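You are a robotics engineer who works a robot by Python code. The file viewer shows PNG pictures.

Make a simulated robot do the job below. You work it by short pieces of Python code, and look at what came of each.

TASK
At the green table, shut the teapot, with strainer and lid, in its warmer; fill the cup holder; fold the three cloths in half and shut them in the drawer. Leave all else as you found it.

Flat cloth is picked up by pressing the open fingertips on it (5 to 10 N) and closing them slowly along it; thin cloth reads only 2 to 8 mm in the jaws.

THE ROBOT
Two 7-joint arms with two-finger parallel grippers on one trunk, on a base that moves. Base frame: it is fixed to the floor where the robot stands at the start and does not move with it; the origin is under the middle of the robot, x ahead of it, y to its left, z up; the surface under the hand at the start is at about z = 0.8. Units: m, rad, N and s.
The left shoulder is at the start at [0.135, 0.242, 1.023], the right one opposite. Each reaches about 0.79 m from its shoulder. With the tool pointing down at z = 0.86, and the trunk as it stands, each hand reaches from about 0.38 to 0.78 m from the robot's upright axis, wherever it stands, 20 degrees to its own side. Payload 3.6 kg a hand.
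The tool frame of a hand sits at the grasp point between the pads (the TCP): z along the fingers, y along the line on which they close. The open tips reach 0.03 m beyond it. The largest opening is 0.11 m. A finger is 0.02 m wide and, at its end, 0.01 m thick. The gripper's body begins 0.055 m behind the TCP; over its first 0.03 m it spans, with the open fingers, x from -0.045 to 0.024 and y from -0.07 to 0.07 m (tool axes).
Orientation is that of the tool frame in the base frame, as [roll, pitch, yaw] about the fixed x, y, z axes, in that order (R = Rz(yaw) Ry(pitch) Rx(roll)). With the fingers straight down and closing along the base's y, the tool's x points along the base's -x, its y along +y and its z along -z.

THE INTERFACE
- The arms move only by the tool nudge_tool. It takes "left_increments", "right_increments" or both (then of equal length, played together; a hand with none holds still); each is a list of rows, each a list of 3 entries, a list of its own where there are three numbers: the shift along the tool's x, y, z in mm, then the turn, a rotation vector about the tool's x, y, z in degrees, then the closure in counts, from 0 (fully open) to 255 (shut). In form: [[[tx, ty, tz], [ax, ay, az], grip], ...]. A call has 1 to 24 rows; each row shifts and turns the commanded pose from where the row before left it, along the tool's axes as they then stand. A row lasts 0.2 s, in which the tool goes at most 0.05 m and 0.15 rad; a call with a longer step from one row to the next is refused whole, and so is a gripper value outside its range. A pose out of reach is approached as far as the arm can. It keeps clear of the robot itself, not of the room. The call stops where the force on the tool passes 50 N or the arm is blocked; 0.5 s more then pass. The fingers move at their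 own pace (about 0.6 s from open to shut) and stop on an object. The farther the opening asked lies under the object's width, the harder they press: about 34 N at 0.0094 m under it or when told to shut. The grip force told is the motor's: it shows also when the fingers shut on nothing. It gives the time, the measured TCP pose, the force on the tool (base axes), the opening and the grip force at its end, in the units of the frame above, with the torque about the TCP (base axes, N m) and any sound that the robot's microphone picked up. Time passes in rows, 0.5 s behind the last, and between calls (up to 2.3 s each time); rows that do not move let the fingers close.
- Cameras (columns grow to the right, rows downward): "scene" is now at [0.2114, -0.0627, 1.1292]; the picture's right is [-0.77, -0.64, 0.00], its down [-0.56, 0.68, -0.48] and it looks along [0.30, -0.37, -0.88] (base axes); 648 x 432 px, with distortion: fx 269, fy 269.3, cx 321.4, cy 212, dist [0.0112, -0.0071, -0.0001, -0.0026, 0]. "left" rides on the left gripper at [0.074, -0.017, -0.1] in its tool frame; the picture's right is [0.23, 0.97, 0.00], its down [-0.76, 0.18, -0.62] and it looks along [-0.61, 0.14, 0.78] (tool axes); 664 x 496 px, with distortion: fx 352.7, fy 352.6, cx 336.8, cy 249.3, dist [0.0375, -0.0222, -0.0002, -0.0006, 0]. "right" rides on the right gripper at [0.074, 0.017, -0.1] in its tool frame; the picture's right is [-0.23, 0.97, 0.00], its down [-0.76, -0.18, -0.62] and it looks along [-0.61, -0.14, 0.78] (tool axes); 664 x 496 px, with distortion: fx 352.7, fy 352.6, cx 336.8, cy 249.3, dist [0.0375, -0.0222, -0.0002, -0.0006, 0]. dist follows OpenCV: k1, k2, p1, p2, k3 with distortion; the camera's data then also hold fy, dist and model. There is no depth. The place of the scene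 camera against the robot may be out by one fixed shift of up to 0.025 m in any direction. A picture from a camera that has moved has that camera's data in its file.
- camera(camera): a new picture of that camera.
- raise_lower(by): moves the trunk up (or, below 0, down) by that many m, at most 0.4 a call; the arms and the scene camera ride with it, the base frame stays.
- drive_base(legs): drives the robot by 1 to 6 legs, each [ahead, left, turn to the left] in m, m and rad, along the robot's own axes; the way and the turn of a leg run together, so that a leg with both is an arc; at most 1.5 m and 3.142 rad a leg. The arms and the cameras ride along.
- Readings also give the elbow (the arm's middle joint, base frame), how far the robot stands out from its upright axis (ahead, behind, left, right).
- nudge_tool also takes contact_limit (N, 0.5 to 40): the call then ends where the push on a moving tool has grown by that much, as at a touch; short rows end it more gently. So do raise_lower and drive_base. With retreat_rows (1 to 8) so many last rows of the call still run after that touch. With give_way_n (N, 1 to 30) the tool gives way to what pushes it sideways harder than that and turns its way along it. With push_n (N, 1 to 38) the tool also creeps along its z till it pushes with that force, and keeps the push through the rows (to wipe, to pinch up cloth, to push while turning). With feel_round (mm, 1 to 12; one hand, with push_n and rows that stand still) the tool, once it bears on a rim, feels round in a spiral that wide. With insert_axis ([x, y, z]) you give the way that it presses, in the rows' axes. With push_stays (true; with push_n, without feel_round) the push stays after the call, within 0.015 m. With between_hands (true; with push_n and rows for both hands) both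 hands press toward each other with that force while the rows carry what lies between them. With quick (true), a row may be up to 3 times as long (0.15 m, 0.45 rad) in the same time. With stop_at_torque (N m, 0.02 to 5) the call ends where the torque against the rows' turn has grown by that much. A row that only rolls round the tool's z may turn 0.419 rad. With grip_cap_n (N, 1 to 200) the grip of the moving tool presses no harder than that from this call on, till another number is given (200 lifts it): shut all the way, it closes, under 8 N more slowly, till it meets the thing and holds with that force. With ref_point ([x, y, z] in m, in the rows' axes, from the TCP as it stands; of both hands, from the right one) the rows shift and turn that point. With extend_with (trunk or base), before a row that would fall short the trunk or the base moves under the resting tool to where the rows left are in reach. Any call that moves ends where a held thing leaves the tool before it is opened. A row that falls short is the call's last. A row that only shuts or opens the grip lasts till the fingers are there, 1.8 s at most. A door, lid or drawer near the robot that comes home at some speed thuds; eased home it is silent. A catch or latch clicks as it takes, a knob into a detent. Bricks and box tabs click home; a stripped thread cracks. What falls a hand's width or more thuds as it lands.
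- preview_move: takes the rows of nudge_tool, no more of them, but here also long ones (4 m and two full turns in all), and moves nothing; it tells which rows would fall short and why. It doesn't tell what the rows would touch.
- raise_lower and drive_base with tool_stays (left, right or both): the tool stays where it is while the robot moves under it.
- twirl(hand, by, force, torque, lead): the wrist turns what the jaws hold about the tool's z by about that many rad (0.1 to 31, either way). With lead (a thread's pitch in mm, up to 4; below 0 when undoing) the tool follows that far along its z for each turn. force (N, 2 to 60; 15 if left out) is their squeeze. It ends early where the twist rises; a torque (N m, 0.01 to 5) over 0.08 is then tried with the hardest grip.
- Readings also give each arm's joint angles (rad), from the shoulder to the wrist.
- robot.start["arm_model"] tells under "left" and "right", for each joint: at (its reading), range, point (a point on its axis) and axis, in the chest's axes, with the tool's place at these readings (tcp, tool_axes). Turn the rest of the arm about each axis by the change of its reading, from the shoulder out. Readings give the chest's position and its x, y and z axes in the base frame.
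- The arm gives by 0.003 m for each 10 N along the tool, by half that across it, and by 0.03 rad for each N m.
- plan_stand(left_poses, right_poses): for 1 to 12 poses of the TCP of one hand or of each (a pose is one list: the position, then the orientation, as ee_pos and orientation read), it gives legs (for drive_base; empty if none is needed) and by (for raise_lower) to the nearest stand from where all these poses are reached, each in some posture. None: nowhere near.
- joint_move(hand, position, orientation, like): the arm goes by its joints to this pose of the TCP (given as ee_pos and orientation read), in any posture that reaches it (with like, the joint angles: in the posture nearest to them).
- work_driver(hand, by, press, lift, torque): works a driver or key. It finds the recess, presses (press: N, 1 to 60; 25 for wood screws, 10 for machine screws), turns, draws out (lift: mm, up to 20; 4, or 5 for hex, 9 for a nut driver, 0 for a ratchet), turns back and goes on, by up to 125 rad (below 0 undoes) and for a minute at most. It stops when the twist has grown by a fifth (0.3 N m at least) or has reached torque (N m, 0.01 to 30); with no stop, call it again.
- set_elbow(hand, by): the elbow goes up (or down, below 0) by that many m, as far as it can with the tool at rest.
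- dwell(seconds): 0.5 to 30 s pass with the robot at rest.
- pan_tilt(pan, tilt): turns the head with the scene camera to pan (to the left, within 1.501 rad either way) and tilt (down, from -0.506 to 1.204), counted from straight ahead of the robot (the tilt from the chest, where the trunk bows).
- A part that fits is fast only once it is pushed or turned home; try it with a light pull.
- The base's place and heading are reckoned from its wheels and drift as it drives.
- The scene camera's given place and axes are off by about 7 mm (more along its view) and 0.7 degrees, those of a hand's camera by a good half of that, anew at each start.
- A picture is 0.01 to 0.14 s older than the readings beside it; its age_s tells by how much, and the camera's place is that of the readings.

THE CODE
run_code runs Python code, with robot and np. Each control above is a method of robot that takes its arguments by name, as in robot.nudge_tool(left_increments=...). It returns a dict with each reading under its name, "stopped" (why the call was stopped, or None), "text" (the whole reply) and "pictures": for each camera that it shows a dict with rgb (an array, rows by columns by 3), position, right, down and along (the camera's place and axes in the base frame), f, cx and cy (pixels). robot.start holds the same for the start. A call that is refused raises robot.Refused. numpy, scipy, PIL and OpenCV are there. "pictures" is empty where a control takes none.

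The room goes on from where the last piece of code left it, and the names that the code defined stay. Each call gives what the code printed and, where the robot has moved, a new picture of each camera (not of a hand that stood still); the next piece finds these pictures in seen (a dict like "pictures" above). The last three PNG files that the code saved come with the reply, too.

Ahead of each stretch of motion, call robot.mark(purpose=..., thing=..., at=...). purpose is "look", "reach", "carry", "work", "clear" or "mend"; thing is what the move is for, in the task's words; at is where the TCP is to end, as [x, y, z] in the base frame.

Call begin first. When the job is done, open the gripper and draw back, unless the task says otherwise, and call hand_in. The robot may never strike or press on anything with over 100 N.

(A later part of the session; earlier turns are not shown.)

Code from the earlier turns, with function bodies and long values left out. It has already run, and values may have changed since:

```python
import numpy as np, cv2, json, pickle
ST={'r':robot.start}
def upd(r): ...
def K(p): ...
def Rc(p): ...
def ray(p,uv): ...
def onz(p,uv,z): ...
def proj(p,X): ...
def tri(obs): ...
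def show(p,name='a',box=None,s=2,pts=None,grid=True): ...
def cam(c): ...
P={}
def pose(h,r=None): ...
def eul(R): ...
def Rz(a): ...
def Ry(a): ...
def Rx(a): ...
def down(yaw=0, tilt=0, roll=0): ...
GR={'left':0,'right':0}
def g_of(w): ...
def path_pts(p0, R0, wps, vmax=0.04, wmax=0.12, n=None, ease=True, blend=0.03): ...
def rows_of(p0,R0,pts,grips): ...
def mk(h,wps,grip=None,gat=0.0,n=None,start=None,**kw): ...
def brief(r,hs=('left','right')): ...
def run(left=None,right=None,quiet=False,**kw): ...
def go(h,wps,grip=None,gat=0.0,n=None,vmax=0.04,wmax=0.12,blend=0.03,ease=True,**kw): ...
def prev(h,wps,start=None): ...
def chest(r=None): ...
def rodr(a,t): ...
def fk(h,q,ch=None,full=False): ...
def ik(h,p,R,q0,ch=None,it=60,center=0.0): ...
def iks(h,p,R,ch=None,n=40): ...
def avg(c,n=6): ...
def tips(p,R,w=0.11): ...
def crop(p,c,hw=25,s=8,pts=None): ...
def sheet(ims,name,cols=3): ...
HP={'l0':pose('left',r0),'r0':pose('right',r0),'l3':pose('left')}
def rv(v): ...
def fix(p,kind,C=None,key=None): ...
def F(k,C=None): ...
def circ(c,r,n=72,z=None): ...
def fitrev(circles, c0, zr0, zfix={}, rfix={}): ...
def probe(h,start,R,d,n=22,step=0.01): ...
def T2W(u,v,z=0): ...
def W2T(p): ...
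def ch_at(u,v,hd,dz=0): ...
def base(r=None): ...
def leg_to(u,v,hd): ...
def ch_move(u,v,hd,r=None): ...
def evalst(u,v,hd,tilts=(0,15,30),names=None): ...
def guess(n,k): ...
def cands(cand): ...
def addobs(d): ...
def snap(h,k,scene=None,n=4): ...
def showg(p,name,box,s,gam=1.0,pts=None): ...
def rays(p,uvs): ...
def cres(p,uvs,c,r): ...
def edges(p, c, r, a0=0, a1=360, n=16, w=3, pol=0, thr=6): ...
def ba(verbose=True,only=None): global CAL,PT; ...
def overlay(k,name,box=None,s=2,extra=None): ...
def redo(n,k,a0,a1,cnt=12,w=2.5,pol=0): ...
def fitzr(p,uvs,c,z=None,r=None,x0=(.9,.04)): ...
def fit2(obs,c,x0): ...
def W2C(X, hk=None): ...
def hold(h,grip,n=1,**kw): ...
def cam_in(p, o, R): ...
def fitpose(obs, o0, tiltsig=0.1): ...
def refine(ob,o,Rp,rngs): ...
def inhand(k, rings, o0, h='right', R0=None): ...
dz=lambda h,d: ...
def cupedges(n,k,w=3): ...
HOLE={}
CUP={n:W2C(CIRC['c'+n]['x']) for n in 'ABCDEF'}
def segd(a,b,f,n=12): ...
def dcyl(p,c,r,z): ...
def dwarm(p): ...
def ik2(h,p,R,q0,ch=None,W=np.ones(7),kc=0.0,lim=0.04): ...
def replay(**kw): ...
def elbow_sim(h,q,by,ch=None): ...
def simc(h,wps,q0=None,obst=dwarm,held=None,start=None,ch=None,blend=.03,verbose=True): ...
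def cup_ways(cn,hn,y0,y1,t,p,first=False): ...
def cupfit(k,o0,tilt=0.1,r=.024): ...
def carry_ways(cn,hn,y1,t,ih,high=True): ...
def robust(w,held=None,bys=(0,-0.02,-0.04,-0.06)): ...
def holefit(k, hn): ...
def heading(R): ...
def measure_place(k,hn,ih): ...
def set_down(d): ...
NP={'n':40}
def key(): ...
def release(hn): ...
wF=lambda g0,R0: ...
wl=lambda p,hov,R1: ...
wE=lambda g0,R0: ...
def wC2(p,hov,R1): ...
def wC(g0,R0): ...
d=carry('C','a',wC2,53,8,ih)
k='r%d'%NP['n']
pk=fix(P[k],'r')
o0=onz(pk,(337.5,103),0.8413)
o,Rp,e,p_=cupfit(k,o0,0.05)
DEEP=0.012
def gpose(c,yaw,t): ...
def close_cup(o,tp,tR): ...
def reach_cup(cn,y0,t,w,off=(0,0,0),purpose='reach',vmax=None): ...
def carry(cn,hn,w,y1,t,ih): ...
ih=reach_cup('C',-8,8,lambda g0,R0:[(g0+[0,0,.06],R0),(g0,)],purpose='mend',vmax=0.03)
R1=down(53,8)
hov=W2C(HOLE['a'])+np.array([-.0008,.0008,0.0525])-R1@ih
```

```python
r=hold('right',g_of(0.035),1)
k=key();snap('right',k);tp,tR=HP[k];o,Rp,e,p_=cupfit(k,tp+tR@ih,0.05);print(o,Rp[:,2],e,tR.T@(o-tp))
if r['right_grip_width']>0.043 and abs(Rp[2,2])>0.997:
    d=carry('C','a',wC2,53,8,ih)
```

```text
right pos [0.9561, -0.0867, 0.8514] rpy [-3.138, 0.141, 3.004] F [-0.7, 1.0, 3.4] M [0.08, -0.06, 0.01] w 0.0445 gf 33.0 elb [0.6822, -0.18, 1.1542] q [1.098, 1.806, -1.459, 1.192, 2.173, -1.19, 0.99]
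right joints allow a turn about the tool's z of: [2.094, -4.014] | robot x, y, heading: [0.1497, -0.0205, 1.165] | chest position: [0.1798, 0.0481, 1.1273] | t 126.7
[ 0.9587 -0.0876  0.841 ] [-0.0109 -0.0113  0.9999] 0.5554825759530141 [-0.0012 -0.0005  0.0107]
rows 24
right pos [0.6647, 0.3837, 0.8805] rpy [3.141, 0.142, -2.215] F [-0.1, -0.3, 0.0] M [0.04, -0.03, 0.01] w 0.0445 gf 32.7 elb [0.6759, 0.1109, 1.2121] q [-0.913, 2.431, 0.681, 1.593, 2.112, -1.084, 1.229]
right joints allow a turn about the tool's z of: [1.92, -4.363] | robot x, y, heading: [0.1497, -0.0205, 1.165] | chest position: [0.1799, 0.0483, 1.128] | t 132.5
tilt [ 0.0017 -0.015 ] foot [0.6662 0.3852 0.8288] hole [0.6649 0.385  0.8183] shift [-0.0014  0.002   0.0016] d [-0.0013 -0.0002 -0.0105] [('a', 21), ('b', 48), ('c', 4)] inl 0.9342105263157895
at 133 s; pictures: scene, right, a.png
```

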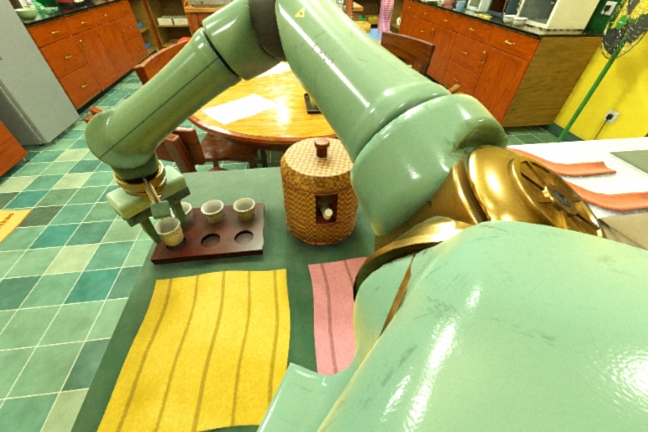

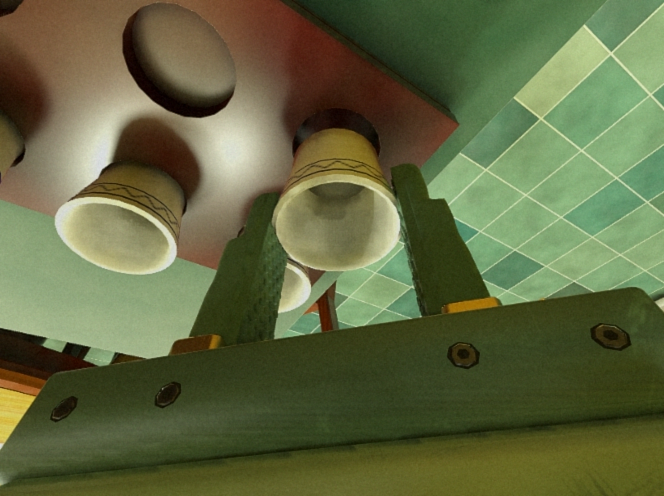

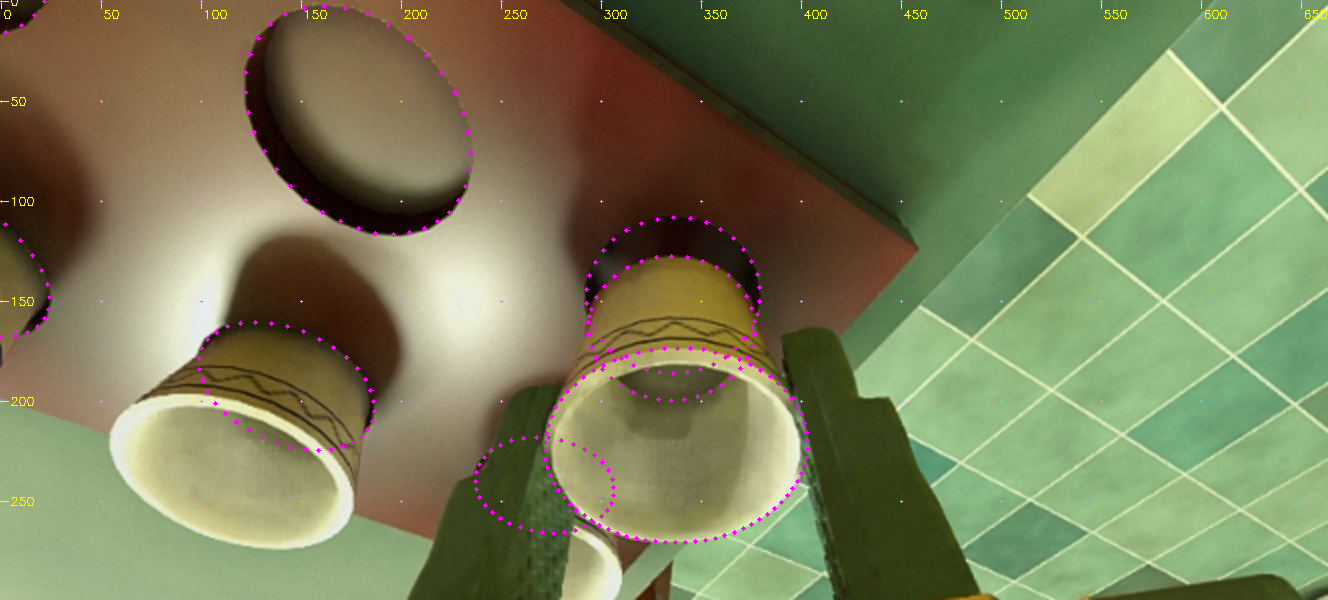

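```python
dep=set_down(d)
def close_cup(o,tp,tR):
    d=tR.T@(o-tp);sh=[float((d[0]+0.0002)*1000),float(d[1]*1000),0.]
    if np.hypot(sh[0],sh[1])<1.2: sh=[0.,0.,0.]
    return run(right=[[sh,[0,0,0],g_of(0.058)],[[0,0,0],[0,0,0],g_of(0.046)],[[0,0,0],[0,0,0],g_of(0.036)],[[0,0,0],[0,0,0],g_of(0.036)]])
p,R=pose('right')
def wB(g0,R0): return [(p+[0,0,.08],),((.73,.22,1.08),down(32,3)),((.80,-.075,1.08),down(-6,0)),(g0+[0,0,.15],R0),(g0,)]
def wB2(p,hov,R1): return [(p+[0,0,.19],),((.79,-.06,1.11),down(-5,0)),((.735,.19,1.11),down(28,0)),(hov+[0,0,.10],R1),(hov,)]
g0,R0=gpose(CUP['B'],-8,0);g1,R1=gpose(W2C(HOLE['b'])+[0,0,.053],53,0)
for by in(0,-.03):
    q=np.array(ST['r']['right_joint angles']);q=elbow_sim('right',q,by) if by else q
    q=simc('right',wB(g0,R0),q);simc('right',wB2(g0,g1,R1),q,held=np.array([0,0,.01]))
```

```text
STOPPED: stopped in row 5 (right hand): the force on the tool changed by as much as was asked; the commanded pose now lies on the row's line, as far along as the tool got
right pos [0.6639, 0.3829, 0.8599] rpy [3.141, 0.142, -2.215] F [-0.1, -0.3, 0.1] M [0.04, -0.02, 0.0] w 0.0445 gf 32.7 elb [0.675, 0.1171, 1.2019] q [-0.956, 2.442, 0.672, 1.585, 2.073, -1.035, 1.232]
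right joints allow a turn about the tool's z of: [1.745, -4.363] | robot x, y, heading: [0.1497, -0.0205, 1.165] | chest position: [0.1799, 0.0482, 1.128] | stopped in row 5 (right hand): the force on the tool changed by as much as was asked; the commanded pose now lies on the row's line, as far along as the tool got | t 134.3
depth under the top 0.0101
 err 0.0000 m 0.13 jump 0.17 arm 0.032 hand 0.015 held 9.000 [ 1.51  2.13 -1.74  1.85  1.99 -1.36  1.4 ] elb [ 0.613 -0.266  1.157]
 err 0.0000 m 0.13 jump 0.12 arm 0.032 hand 0.015 held 0.027 [-0.82  2.28  0.59  1.71  2.22 -1.18  1.15] elb [0.694 0.064 1.216]
 err 0.0002 m 0.08 jump 0.65 arm 0.032 hand 0.015 held 9.000 [ 1.79  2.17 -1.84  1.85  1.95 -1.58  1.47] elb [ 0.602 -0.276  1.115]
 err 0.0000 m 0.09 jump 0.17 arm 0.032 hand 0.015 held 0.027 [-0.88  2.23  0.7   1.71  2.18 -1.27  1.2 ] elb [0.701 0.056 1.2  ]
at 134 s; pictures: scene, right
```

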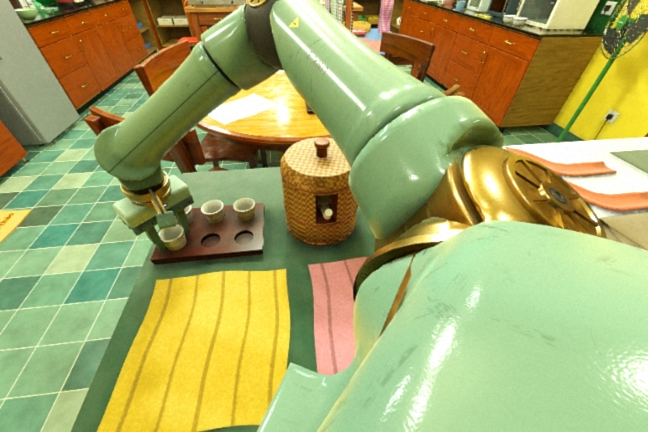

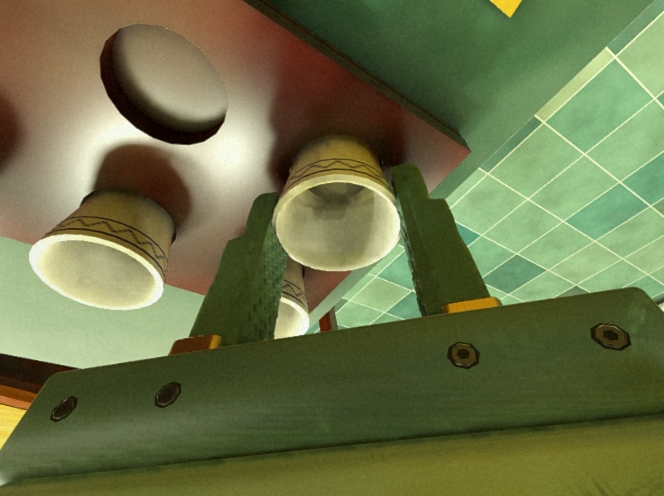

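```python
print(len(mk('right',wB(g0,R0),vmax=.045)))
release('a');ih=reach_cup('B',-8,0,wB)
if ih is not None:
    R1=down(53,0);hov=W2C(HOLE['b'])+np.array([-.0008,.0008,0.0525])-R1@ih
    robust(wB2(pose('right')[0],hov,R1),ih,(0,-.02,-.04));print(len(mk('right',wB2(pose('right')[0],hov,R1),vmax=.046)))
```

```text
21
right pos [0.8028, -0.0841, 0.8493] rpy [-3.14, -0.002, 3.004] F [0.0, -0.3, -0.1] M [0.04, -0.01, 0.01] w 0.0685 gf 0.0 elb [0.611, -0.2671, 1.1559] q [1.515, 2.138, -1.747, 1.859, 1.983, -1.361, 1.395]
right joints allow a turn about the tool's z of: [1.745, -4.712] | robot x, y, heading: [0.1497, -0.0205, 1.165] | chest position: [0.1799, 0.0479, 1.1281] | t 139.8
cup [ 0.8054 -0.0841  0.8411] vs [ 0.8044 -0.0827  0.8412] e 0.1505466395068058 in hand [-0.0026  0.0004  0.0082]
right pos [0.8053, -0.0836, 0.8493] rpy [3.142, -0.002, 2.997] F [-0.3, -0.5, -0.2] M [0.07, -0.06, 0.0] w 0.0465 gf 33.4 elb [0.6131, -0.266, 1.156] q [1.513, 2.131, -1.744, 1.85, 1.986, -1.36, 1.398]
right joints allow a turn about the tool's z of: [1.745, -4.712] | robot x, y, heading: [0.1497, -0.0205, 1.165] | chest position: [0.18, 0.0479, 1.1281] | t 140.8
 err 0.0000 m 0.13 jump 0.12 arm 0.033 hand 0.017 held 0.029 [-0.83  2.29  0.6   1.71  2.21 -1.18  1.16] elb [0.694 0.066 1.215]
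 err 0.0000 m 0.12 jump 0.15 arm 0.033 hand 0.017 held 0.029 [-0.86  2.26  0.66  1.71  2.19 -1.22  1.18] elb [0.698 0.061 1.206]
 err 0.0000 m 0.09 jump 0.17 arm 0.033 hand 0.017 held 0.029 [-0.89  2.24  0.7   1.71  2.17 -1.26  1.2 ] elb [0.701 0.058 1.2  ]
20
at 141 s; pictures: scene, right, b.png
```

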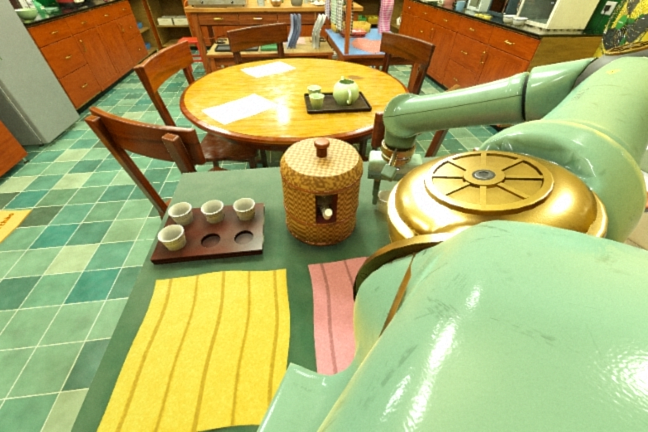

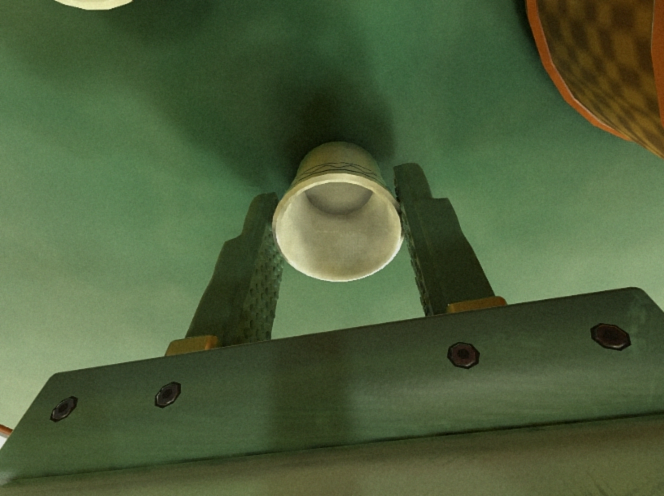

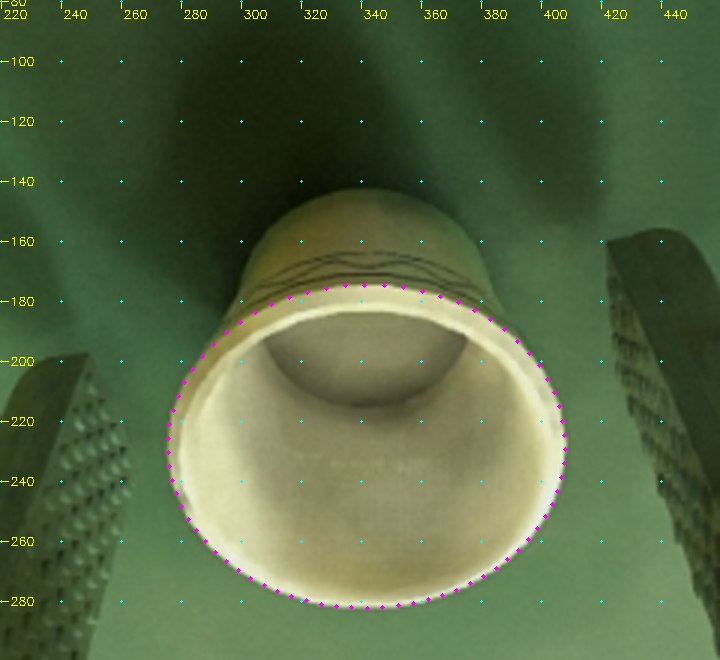

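```python
d=carry('B','b',wB2,53,0,ih)
if d is not None and np.hypot(d[0],d[1])<0.004 and -0.015<d[2]<-0.006:
    dep=set_down(d)
    p,R=pose('right')
    def wA(g0,R0): return [(p+[0,0,.10],),((.715,.20,1.08),down(32,0)),((.725,-.085,1.08),down(-5,0)),(g0+[0,0,.15],R0),(g0,)]
    def wA2(p,hov,R1): return [(p+[0,0,.19],),((.725,-.07,1.11),down(-5,0)),((.715,.20,1.11),down(32,0)),(hov+[0,0,.14],R1),(hov,)]
    for ya in(-10,0,10):
        g0,R0=gpose(CUP['A'],ya,0);g1,R1=gpose(W2C(HOLE['c'])+[0,0,.034],50,0)
        q=simc('right',wA(g0,R0));simc('right',wA2(g0,g1,R1),q,held=np.array([0,0,.01]))
```

```text
rows 22
right pos [0.674, 0.3144, 0.8788] rpy [3.142, 0.002, -2.213] F [0.0, -0.3, -0.8] M [0.03, -0.01, 0.01] w 0.0465 gf 32.8 elb [0.6949, 0.0641, 1.2142] q [-0.827, 2.278, 0.607, 1.721, 2.201, -1.189, 1.168]
right joints allow a turn about the tool's z of: [2.094, -4.363] | robot x, y, heading: [0.1497, -0.0205, 1.165] | chest position: [0.1799, 0.0483, 1.1282] | t 145.7
tilt [-0.0035 -0.0189] foot [0.6749 0.3156 0.8286] hole [0.6752 0.315  0.8175] shift [-0.0013  0.0016  0.0009] d [ 0.0003 -0.0005 -0.0111] [('b', 15), ('c', 48)] inl 0.9848484848484849
STOPPED: stopped in row 6 (right hand): the force on the tool changed by as much as was asked; the commanded pose now lies on the row's line, as far along as the tool got
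right pos [0.6744, 0.3138, 0.8576] rpy [3.142, 0.003, -2.211] F [-0.2, -0.4, -0.3] M [0.07, -0.03, 0.0] w 0.0465 gf 33.5 elb [0.696, 0.0701, 1.2041] q [-0.88, 2.288, 0.604, 1.707, 2.161, -1.133, 1.157]
right joints allow a turn about the tool's z of: [2.094, -4.189] | robot x, y, heading: [0.1497, -0.0205, 1.165] | chest position: [0.1798, 0.0481, 1.1282] | stopped in row 6 (right hand): the force on the tool changed by as much as was asked; the commanded pose now lies on the row's line, as far along as the tool got | t 147.7
depth under the top 0.0101
 err 0.0000 m 0.04 jump 0.16 arm 0.056 hand 0.035 held 9.000 [ 1.81  2.47 -1.89  2.25  1.84 -1.62  1.64] elb [ 0.52  -0.322  1.109]
 err 0.0000 m 0.04 jump 0.16 arm 0.046 hand 0.030 held 0.032 [-0.75  2.04  0.54  1.9   2.03 -1.23  1.26] elb [ 0.715 -0.007  1.192]
 err 0.0000 m 0.04 jump 0.16 arm 0.056 hand 0.035 held 9.000 [ 1.8   2.47 -1.89  2.25  1.84 -1.62  1.46] elb [ 0.52  -0.322  1.109]
 err 0.0000 m 0.04 jump 0.14 arm 0.046 hand 0.030 held 0.032 [-0.73  2.05  0.51  1.9   2.03 -1.21  1.25] elb [ 0.713 -0.004  1.197]
 err 0.0000 m 0.05 jump 0.17 arm 0.056 hand 0.031 held 9.000 [ 1.87  2.48 -1.9   2.25  1.86 -1.69  1.31] elb [ 0.516 -0.323  1.094]
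 err 0.0000 m 0.04 jump 0.12 arm 0.046 hand 0.030 held 0.032 [-0.71  2.08  0.46  1.9   2.04 -1.17  1.24] elb [ 0.711 -0.001  1.203]
at 148 s; pictures: scene, right, a.png
```

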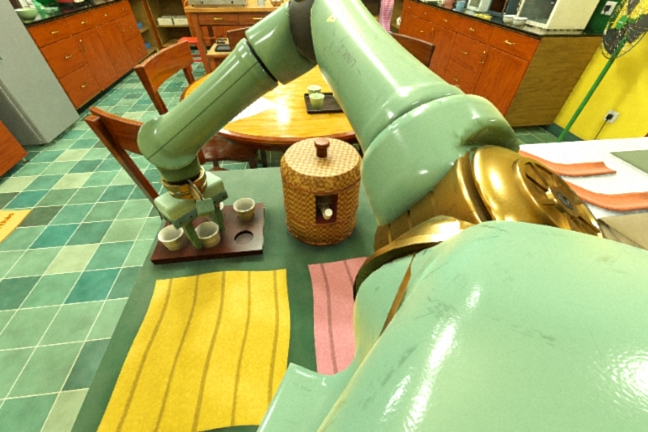

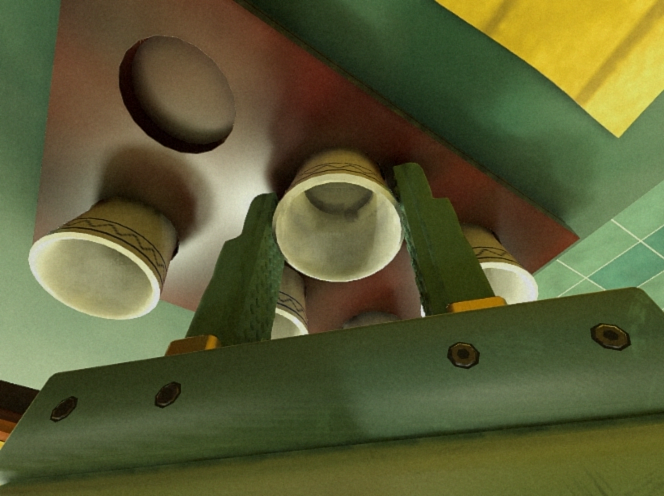

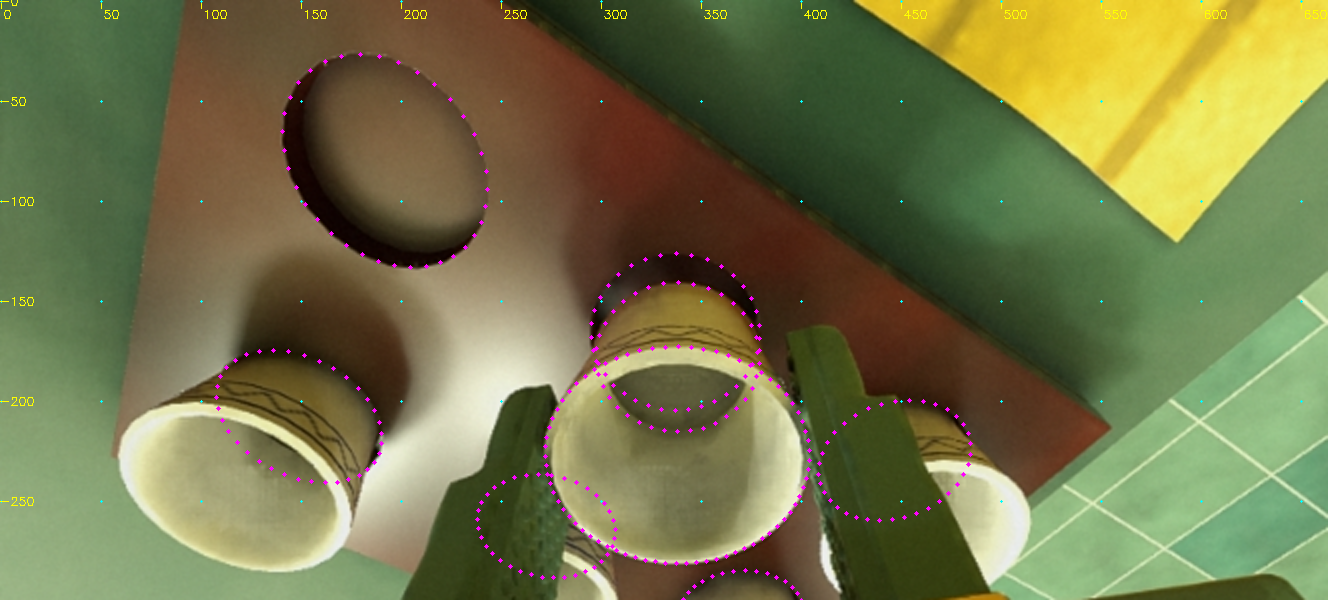

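```python
def wA(g0,R0): return [(p+[0,0,.10],),((.725,.20,1.075),down(32,0)),((.735,-.075,1.075),down(-5,0)),(g0+[0,0,.14],R0),(g0,)]
def wA2(p,hov,R1): return [(p+[0,0,.17],),((.745,-.06,1.105),down(-5,0)),((.725,.19,1.105),down(32,0)),(hov+[0,0,.14],R1),(hov,)]
g0,R0=gpose(CUP['A'],-8,0);robust(wA(g0,R0),None,(0,-.02))
rows=mk('right',wA(g0,R0),vmax=.045,blend=.025);t=robot.preview_move(right_increments=rows)['text'];print(len(rows),t)
if 'every row' in t:
    release('b');ih=reach_cup('A',-8,0,wA)
    if ih is not None:
        R1=down(50,0);hov=W2C(HOLE['c'])+np.array([-.0008,.0008,0.0525])-R1@ih
        robust(wA2(pose('right')[0],hov,R1),ih,(0,-.02));rows=mk('right',wA2(pose('right')[0],hov,R1),vmax=.046,blend=.035);print(len(rows),robot.preview_move(right_increments=rows)['text'])
```

```text
err 0.0000 m 0.04 jump 0.17 arm 0.056 hand 0.030 held 9.000 [ 1.77  2.46 -1.88  2.25  1.84 -1.58  1.59] elb [ 0.523 -0.321  1.116]
 err 0.0001 m 0.06 jump 0.50 arm 0.056 hand 0.030 held 9.000 [ 1.97  2.51 -1.91  2.25  1.88 -1.81  1.65] elb [ 0.509 -0.321  1.07 ]
20 every row is in reach
right pos [0.6983, -0.1054, 0.8493] rpy [3.138, -0.002, 2.997] F [-0.2, -0.1, 0.3] M [0.02, -0.04, 0.0] w 0.0685 gf 0.0 elb [0.529, -0.318, 1.141] q [1.662, 2.438, -1.866, 2.257, 1.82, -1.452, 1.566]
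right joints allow a turn about the tool's z of: [1.571, -4.712] | robot x, y, heading: [0.1497, -0.0205, 1.165] | chest position: [0.1798, 0.0479, 1.1277] | t 152.9
cup [ 0.7007 -0.1063  0.8411] vs [ 0.7    -0.1056  0.8412] e 0.15559487433722674 in hand [-0.0025 -0.0006  0.0082]
right pos [0.7005, -0.1065, 0.8495] rpy [3.138, -0.002, 2.997] F [-0.3, -0.5, 0.3] M [0.05, -0.01, 0.01] w 0.0445 gf 30.6 elb [0.53, -0.318, 1.1409] q [1.658, 2.435, -1.862, 2.248, 1.826, -1.45, 1.557]
right joints allow a turn about the tool's z of: [1.571, -4.712] | robot x, y, heading: [0.1497, -0.0205, 1.165] | chest position: [0.1799, 0.048, 1.1277] | t 154.1
 err 0.0000 m 0.04 jump 0.23 arm 0.048 hand 0.032 held 0.024 [-0.7   2.03  0.54  1.92  2.07 -1.28  1.28] elb [ 0.714 -0.012  1.197]
 err 0.0000 m 0.04 jump 0.19 arm 0.048 hand 0.032 held 0.024 [-0.7   2.03  0.54  1.92  2.07 -1.28  1.28] elb [ 0.714 -0.012  1.197]
20 every row is in reach
at 154 s; pictures: scene, right, b.png
```

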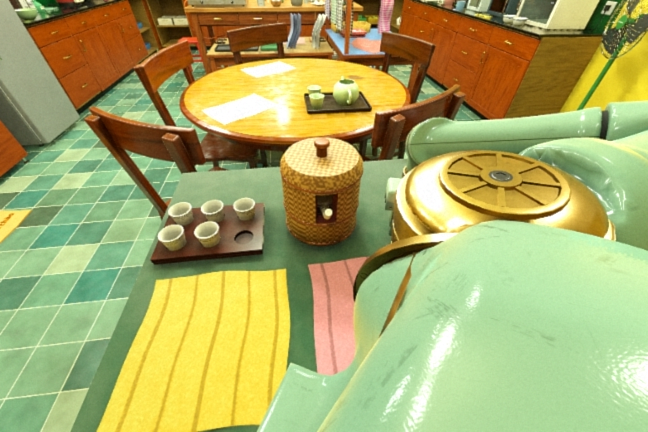

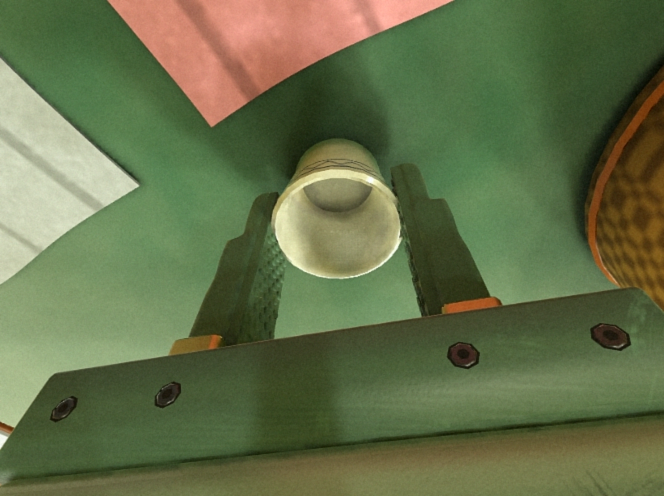

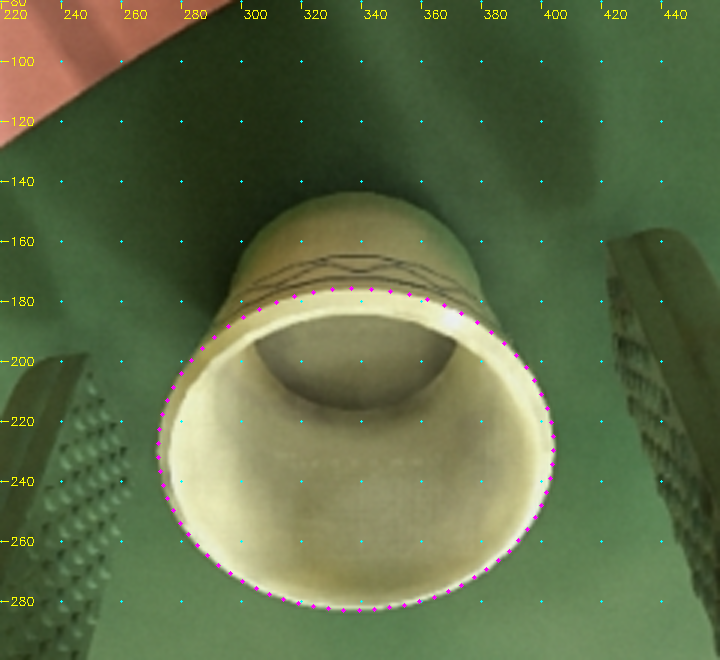

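```python
k=key();snap('right',k);tp,tR=HP[k];o,Rp,e,p_=cupfit(k,tp+tR@ih,0.05);ih=tR.T@(o-tp);print(Rp[:,2],e,ih)
d=carry('A','c',wA2,50,0,ih)
if d is not None and np.hypot(d[0],d[1])<0.003 and -0.015<d[2]<-0.006:
    dep=set_down(d)
```

```text
[-0.0081 -0.0049  1.    ] 0.4745931979519579 [-0.0006 -0.0004  0.0089]
rows 21
right pos [0.6851, 0.245, 0.878] rpy [-3.142, 0.0, -2.269] F [-0.3, -0.4, -0.3] M [0.07, -0.06, 0.0] w 0.0445 gf 30.7 elb [0.7109, -0.0069, 1.2091] q [-0.648, 2.066, 0.461, 1.923, 2.08, -1.229, 1.255]
right joints allow a turn about the tool's z of: [2.269, -4.363] | robot x, y, heading: [0.1497, -0.0205, 1.165] | chest position: [0.1801, 0.0483, 1.1275] | t 158.8
tilt [-0.0326 -0.0269] foot [0.686  0.2463 0.8256] hole [0.6857 0.2458 0.8167] shift [-0.0011  0.0016  0.0001] d [-0.0004 -0.0005 -0.0088] [('c', 13)] inl 1.0
STOPPED: stopped in row 5 (right hand): the force on the tool changed by as much as was asked; the commanded pose now lies on the row's line, as far along as the tool got
right pos [0.685, 0.2447, 0.8583] rpy [-3.142, 0.002, -2.269] F [-0.8, 0.8, -0.6] M [0.09, -0.09, -0.01] w 0.0445 gf 30.9 elb [0.7119, 0.0, 1.2019] q [-0.709, 2.079, 0.461, 1.911, 2.033, -1.166, 1.246]
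right joints allow a turn about the tool's z of: [2.269, -4.363] | robot x, y, heading: [0.1497, -0.0205, 1.165] | chest position: [0.18, 0.0484, 1.1273] | stopped in row 5 (right hand): the force on the tool changed by as much as was asked; the commanded pose now lies on the row's line, as far along as the tool got | t 160.7
depth under the top 0.0109
at 161 s; pictures: scene, right, a.png
```

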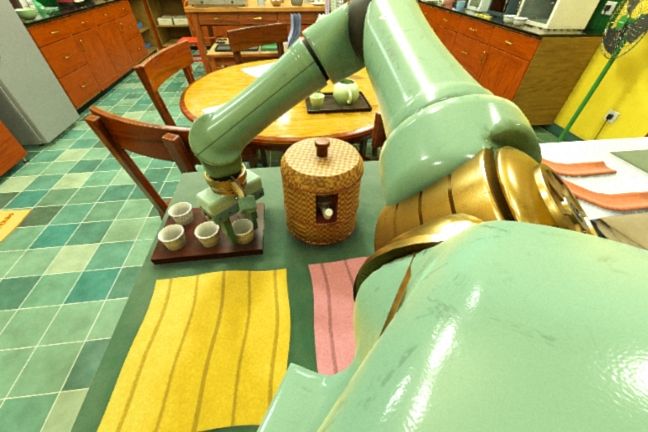

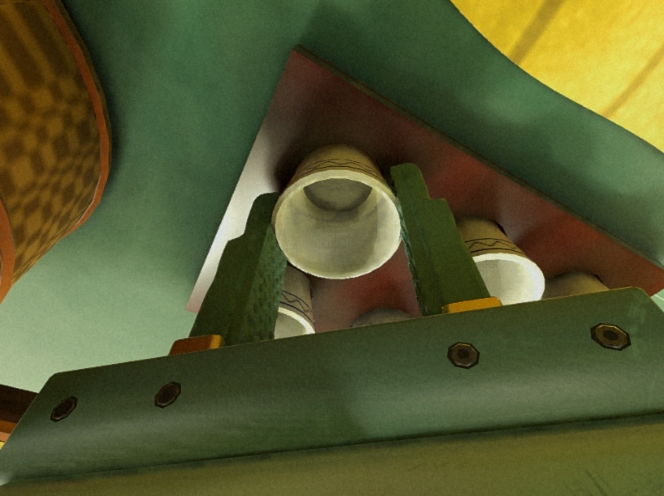

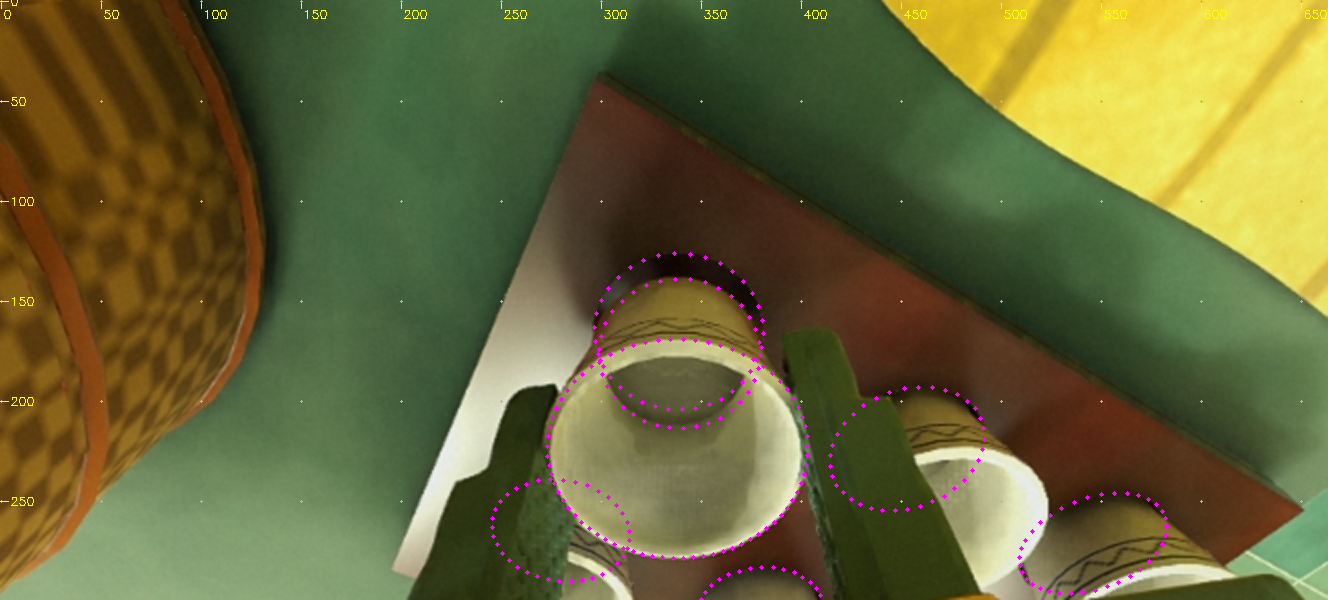

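```python
S0,S2,S4,R0_,R4=F('s0'),F('s2'),F('s4'),F('r0'),F('r4')
show(P['r4'],'a',(0,80,260,400),4);show(P['s0'],'b',(250,0,430,240),5);show(P['s4'],'c',(340,0,648,220),4)
L7=fix(P['l7'],'l')
for uv in[(508,130),(540,88),(600,8),(497,138)]: print('dresser floor',W2T(onz(L7,uv,0.0)),W2T(onz(L7,uv,0.06)))
for n,uv in dict(yNL=(16.5,223),yNR=(222.5,200.5),pNL=(258,193),pNR=(444.5,172.5),gNL=(475,166),gNR=(644.7,147.2),yFL=(62,70.2),yFR=(225,57.7),pFL=(254,52.7),pFR=(402.2,40.7),gFL=(428.3,35.7),gFR=(565.5,25.2)).items(): print(n,W2T(onz(S2,uv,0.8015)))
```

```text
dresser floor [-0.5263  1.6276  0.    ] [-0.4945  1.5714  0.06  ]
dresser floor [-0.549   1.4259  0.    ] [-0.5161  1.3803  0.06  ]
dresser floor [-0.5782  1.1531  0.    ] [-0.5438  1.1217  0.06  ]
dresser floor [-0.5018  1.6748  0.    ] [-0.4713  1.6162  0.06  ]
yNL [0.3864 0.3095 0.8015]
yNR [0.381  0.06   0.8015]
pNL [0.3852 0.0146 0.8015]
pNR [ 0.38   -0.2349  0.8015]
gNL [ 0.3838 -0.279   0.8015]
gNR [ 0.379  -0.529   0.8015]
yFL [0.6407 0.304  0.8015]
yFR [0.6331 0.0521 0.8015]
pFL [0.6381 0.0054 0.8015]
pFR [ 0.6321 -0.2415  0.8015]
gFL [ 0.6376 -0.2884  0.8015]
gFR [ 0.6311 -0.5348  0.8015]
at 161 s; pictures: a.png, b.png, c.png
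```

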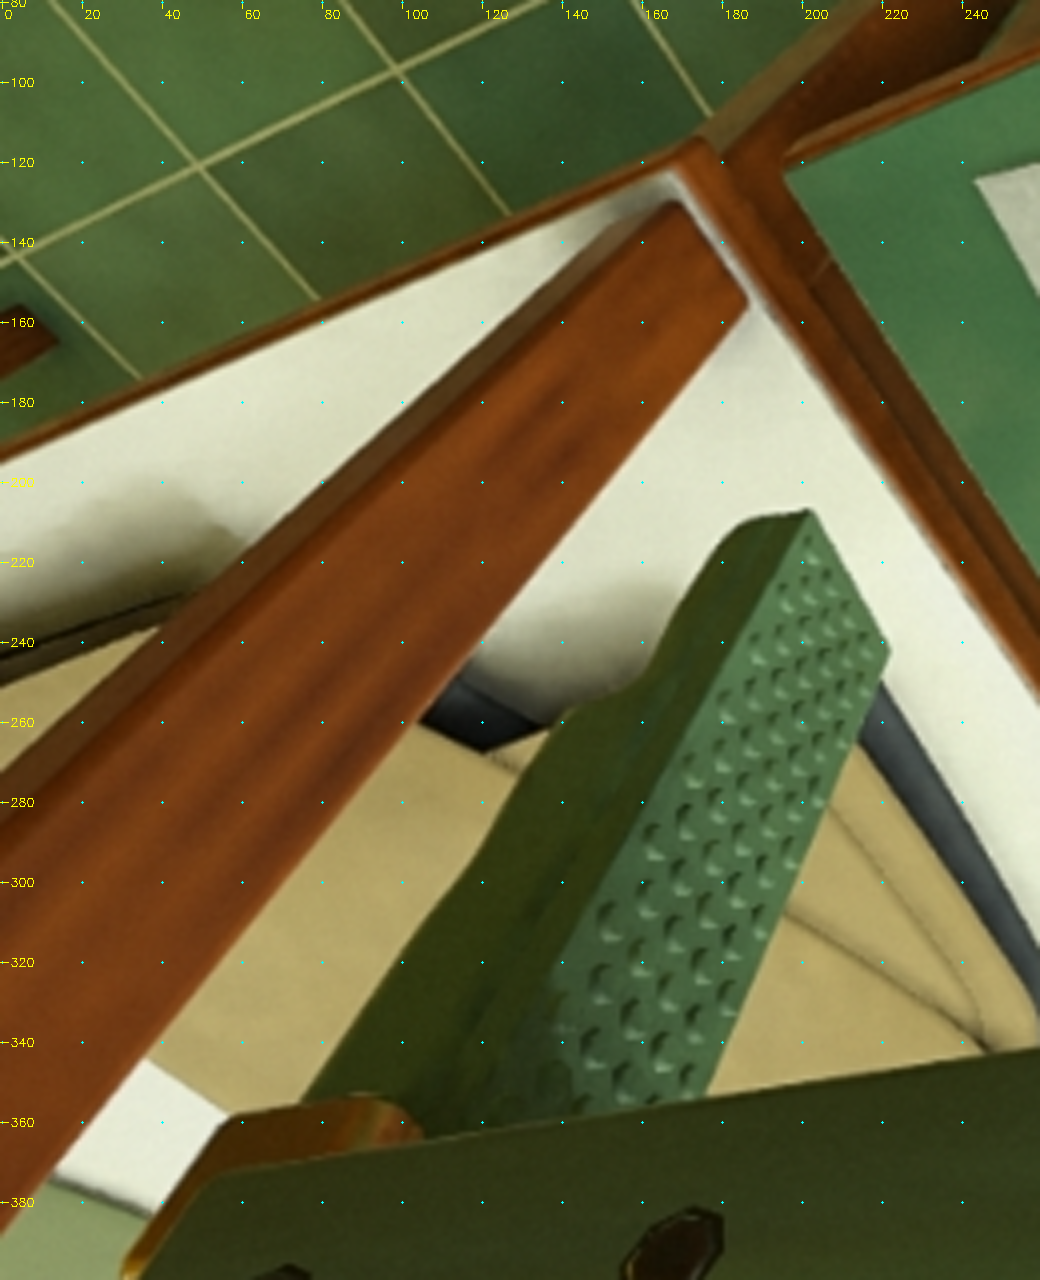

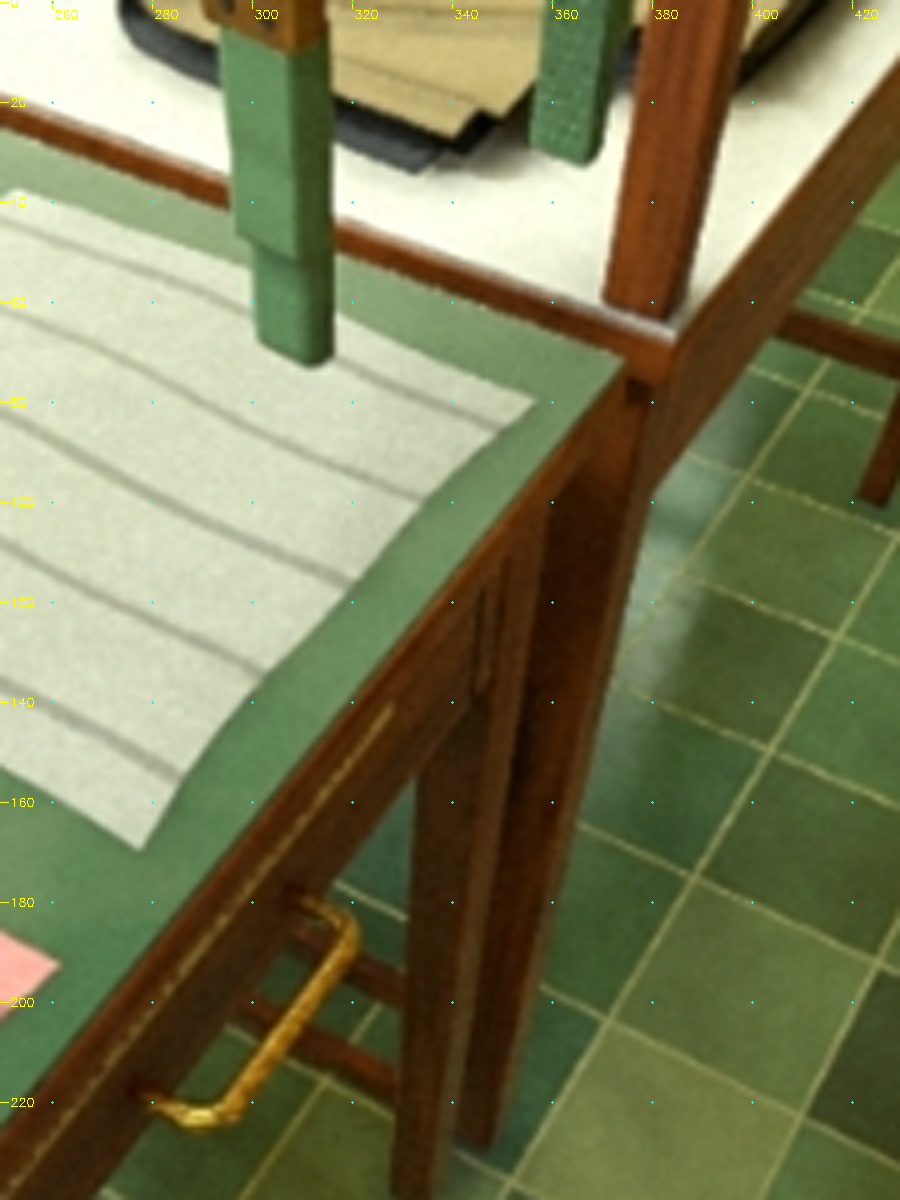

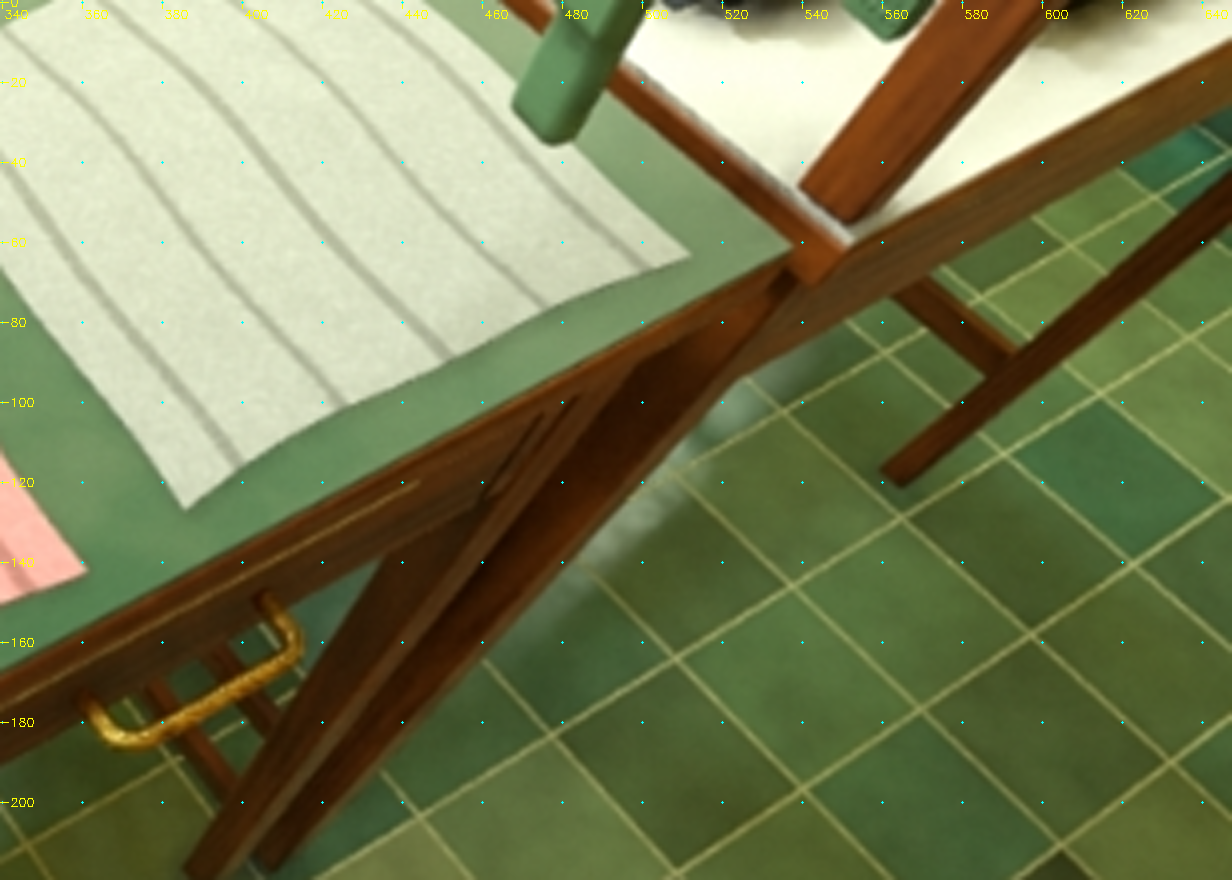

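```python
for n,ob in dict(postNear=[(R4,(168.5,129.5)),(S0,(383.5,63.5)),(S4,(551.5,55.5))],postFar=[(R4,(186.7,155)),(S0,(370.7,59.5)),(S4,(539.5,46.5))],whiteCorner=[(R4,(168,122)),(S0,(384,68)),(S4,(552,61))],
 drawerRbot=[(S0,(345.5,138)),(S4,(462,122)),(S2,(553,190))],drawerLbot=[(S2,(337.5,218.5)),(S4,(285,221)),(S0,(224,297))],
 hL=[(S2,(434,217.5)),(S4,(371,184.5)),(S0,(292,223.5))],hR=[(S2,(487,210)),(S4,(412.5,163.5)),(S0,(320,187))],hRbase=[(S2,(484,193.5)),(S4,(405.5,149)),(S0,(308,178))],hLbase=[(S2,(426.5,200.5)),(S4,(361,173.5)),(S0,(277,216.5))]).items():
    X,e=tri(ob);print(n,W2T(X),e)
X=tri([(R4,(186.7,155)),(S0,(370.7,59.5))])[0]
print([ (z,proj(R4,[X[0],X[1],z]).round()) for z in(0.9,1.0,1.05)])
print(proj(F('s3'),[X[0],X[1],1.2]),proj(F('s7'),[X[0],X[1],1.2]))
```

```text
postNear [ 0.3579 -0.5959  0.8022] [array([-1. , -0.7]), array([-0.8,  0.2]), array([ 0.6, -0.1])]
postFar [ 0.3847 -0.5964  0.8011] [array([-1.2, -1.2]), array([-0.3,  0.3]), array([-0.3, -0.7])]
whiteCorner [ 0.3529 -0.5951  0.796 ] [array([-0.8, -0.9]), array([ 0.2, -0.2]), array([-0.9, -0.2])]
drawerRbot [ 0.3837 -0.5138  0.6608] [array([-0.2, -0.5]), array([-0.6,  1.4]), array([ 0.9, -0.5])]
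drawerLbot [ 0.3721 -0.0937  0.695 ] [array([-0.2,  0.4]), array([ 0.2, -0.1]), array([-0.3, -0.3])]
hL [ 0.3483 -0.2486  0.7084] [array([ 0.1, -0.5]), array([0.2, 0.6]), array([-0.2, -0.1])]
hR [ 0.3485 -0.3419  0.7013] [array([-0.7,  0.8]), array([ 0.6, -1. ]), array([-0.3,  0.1])]
hRbase [ 0.3771 -0.3454  0.706 ] [array([-0.3,  0.5]), array([ 0.1, -0.5]), array([-0.1,  0. ])]
hLbase [ 0.3806 -0.2492  0.7003] [array([0.4, 0.4]), array([-0.8, -0.6]), array([0.4, 0.2])]
[(0.9, array([143., 207.])), (1.0, array([ 64., 305.])), (1.05, array([ -4., 391.]))]
[-13.5686 297.3702] [-130.8293  256.3034]
at 161 s; pictures: none, as the robot has not moved
```

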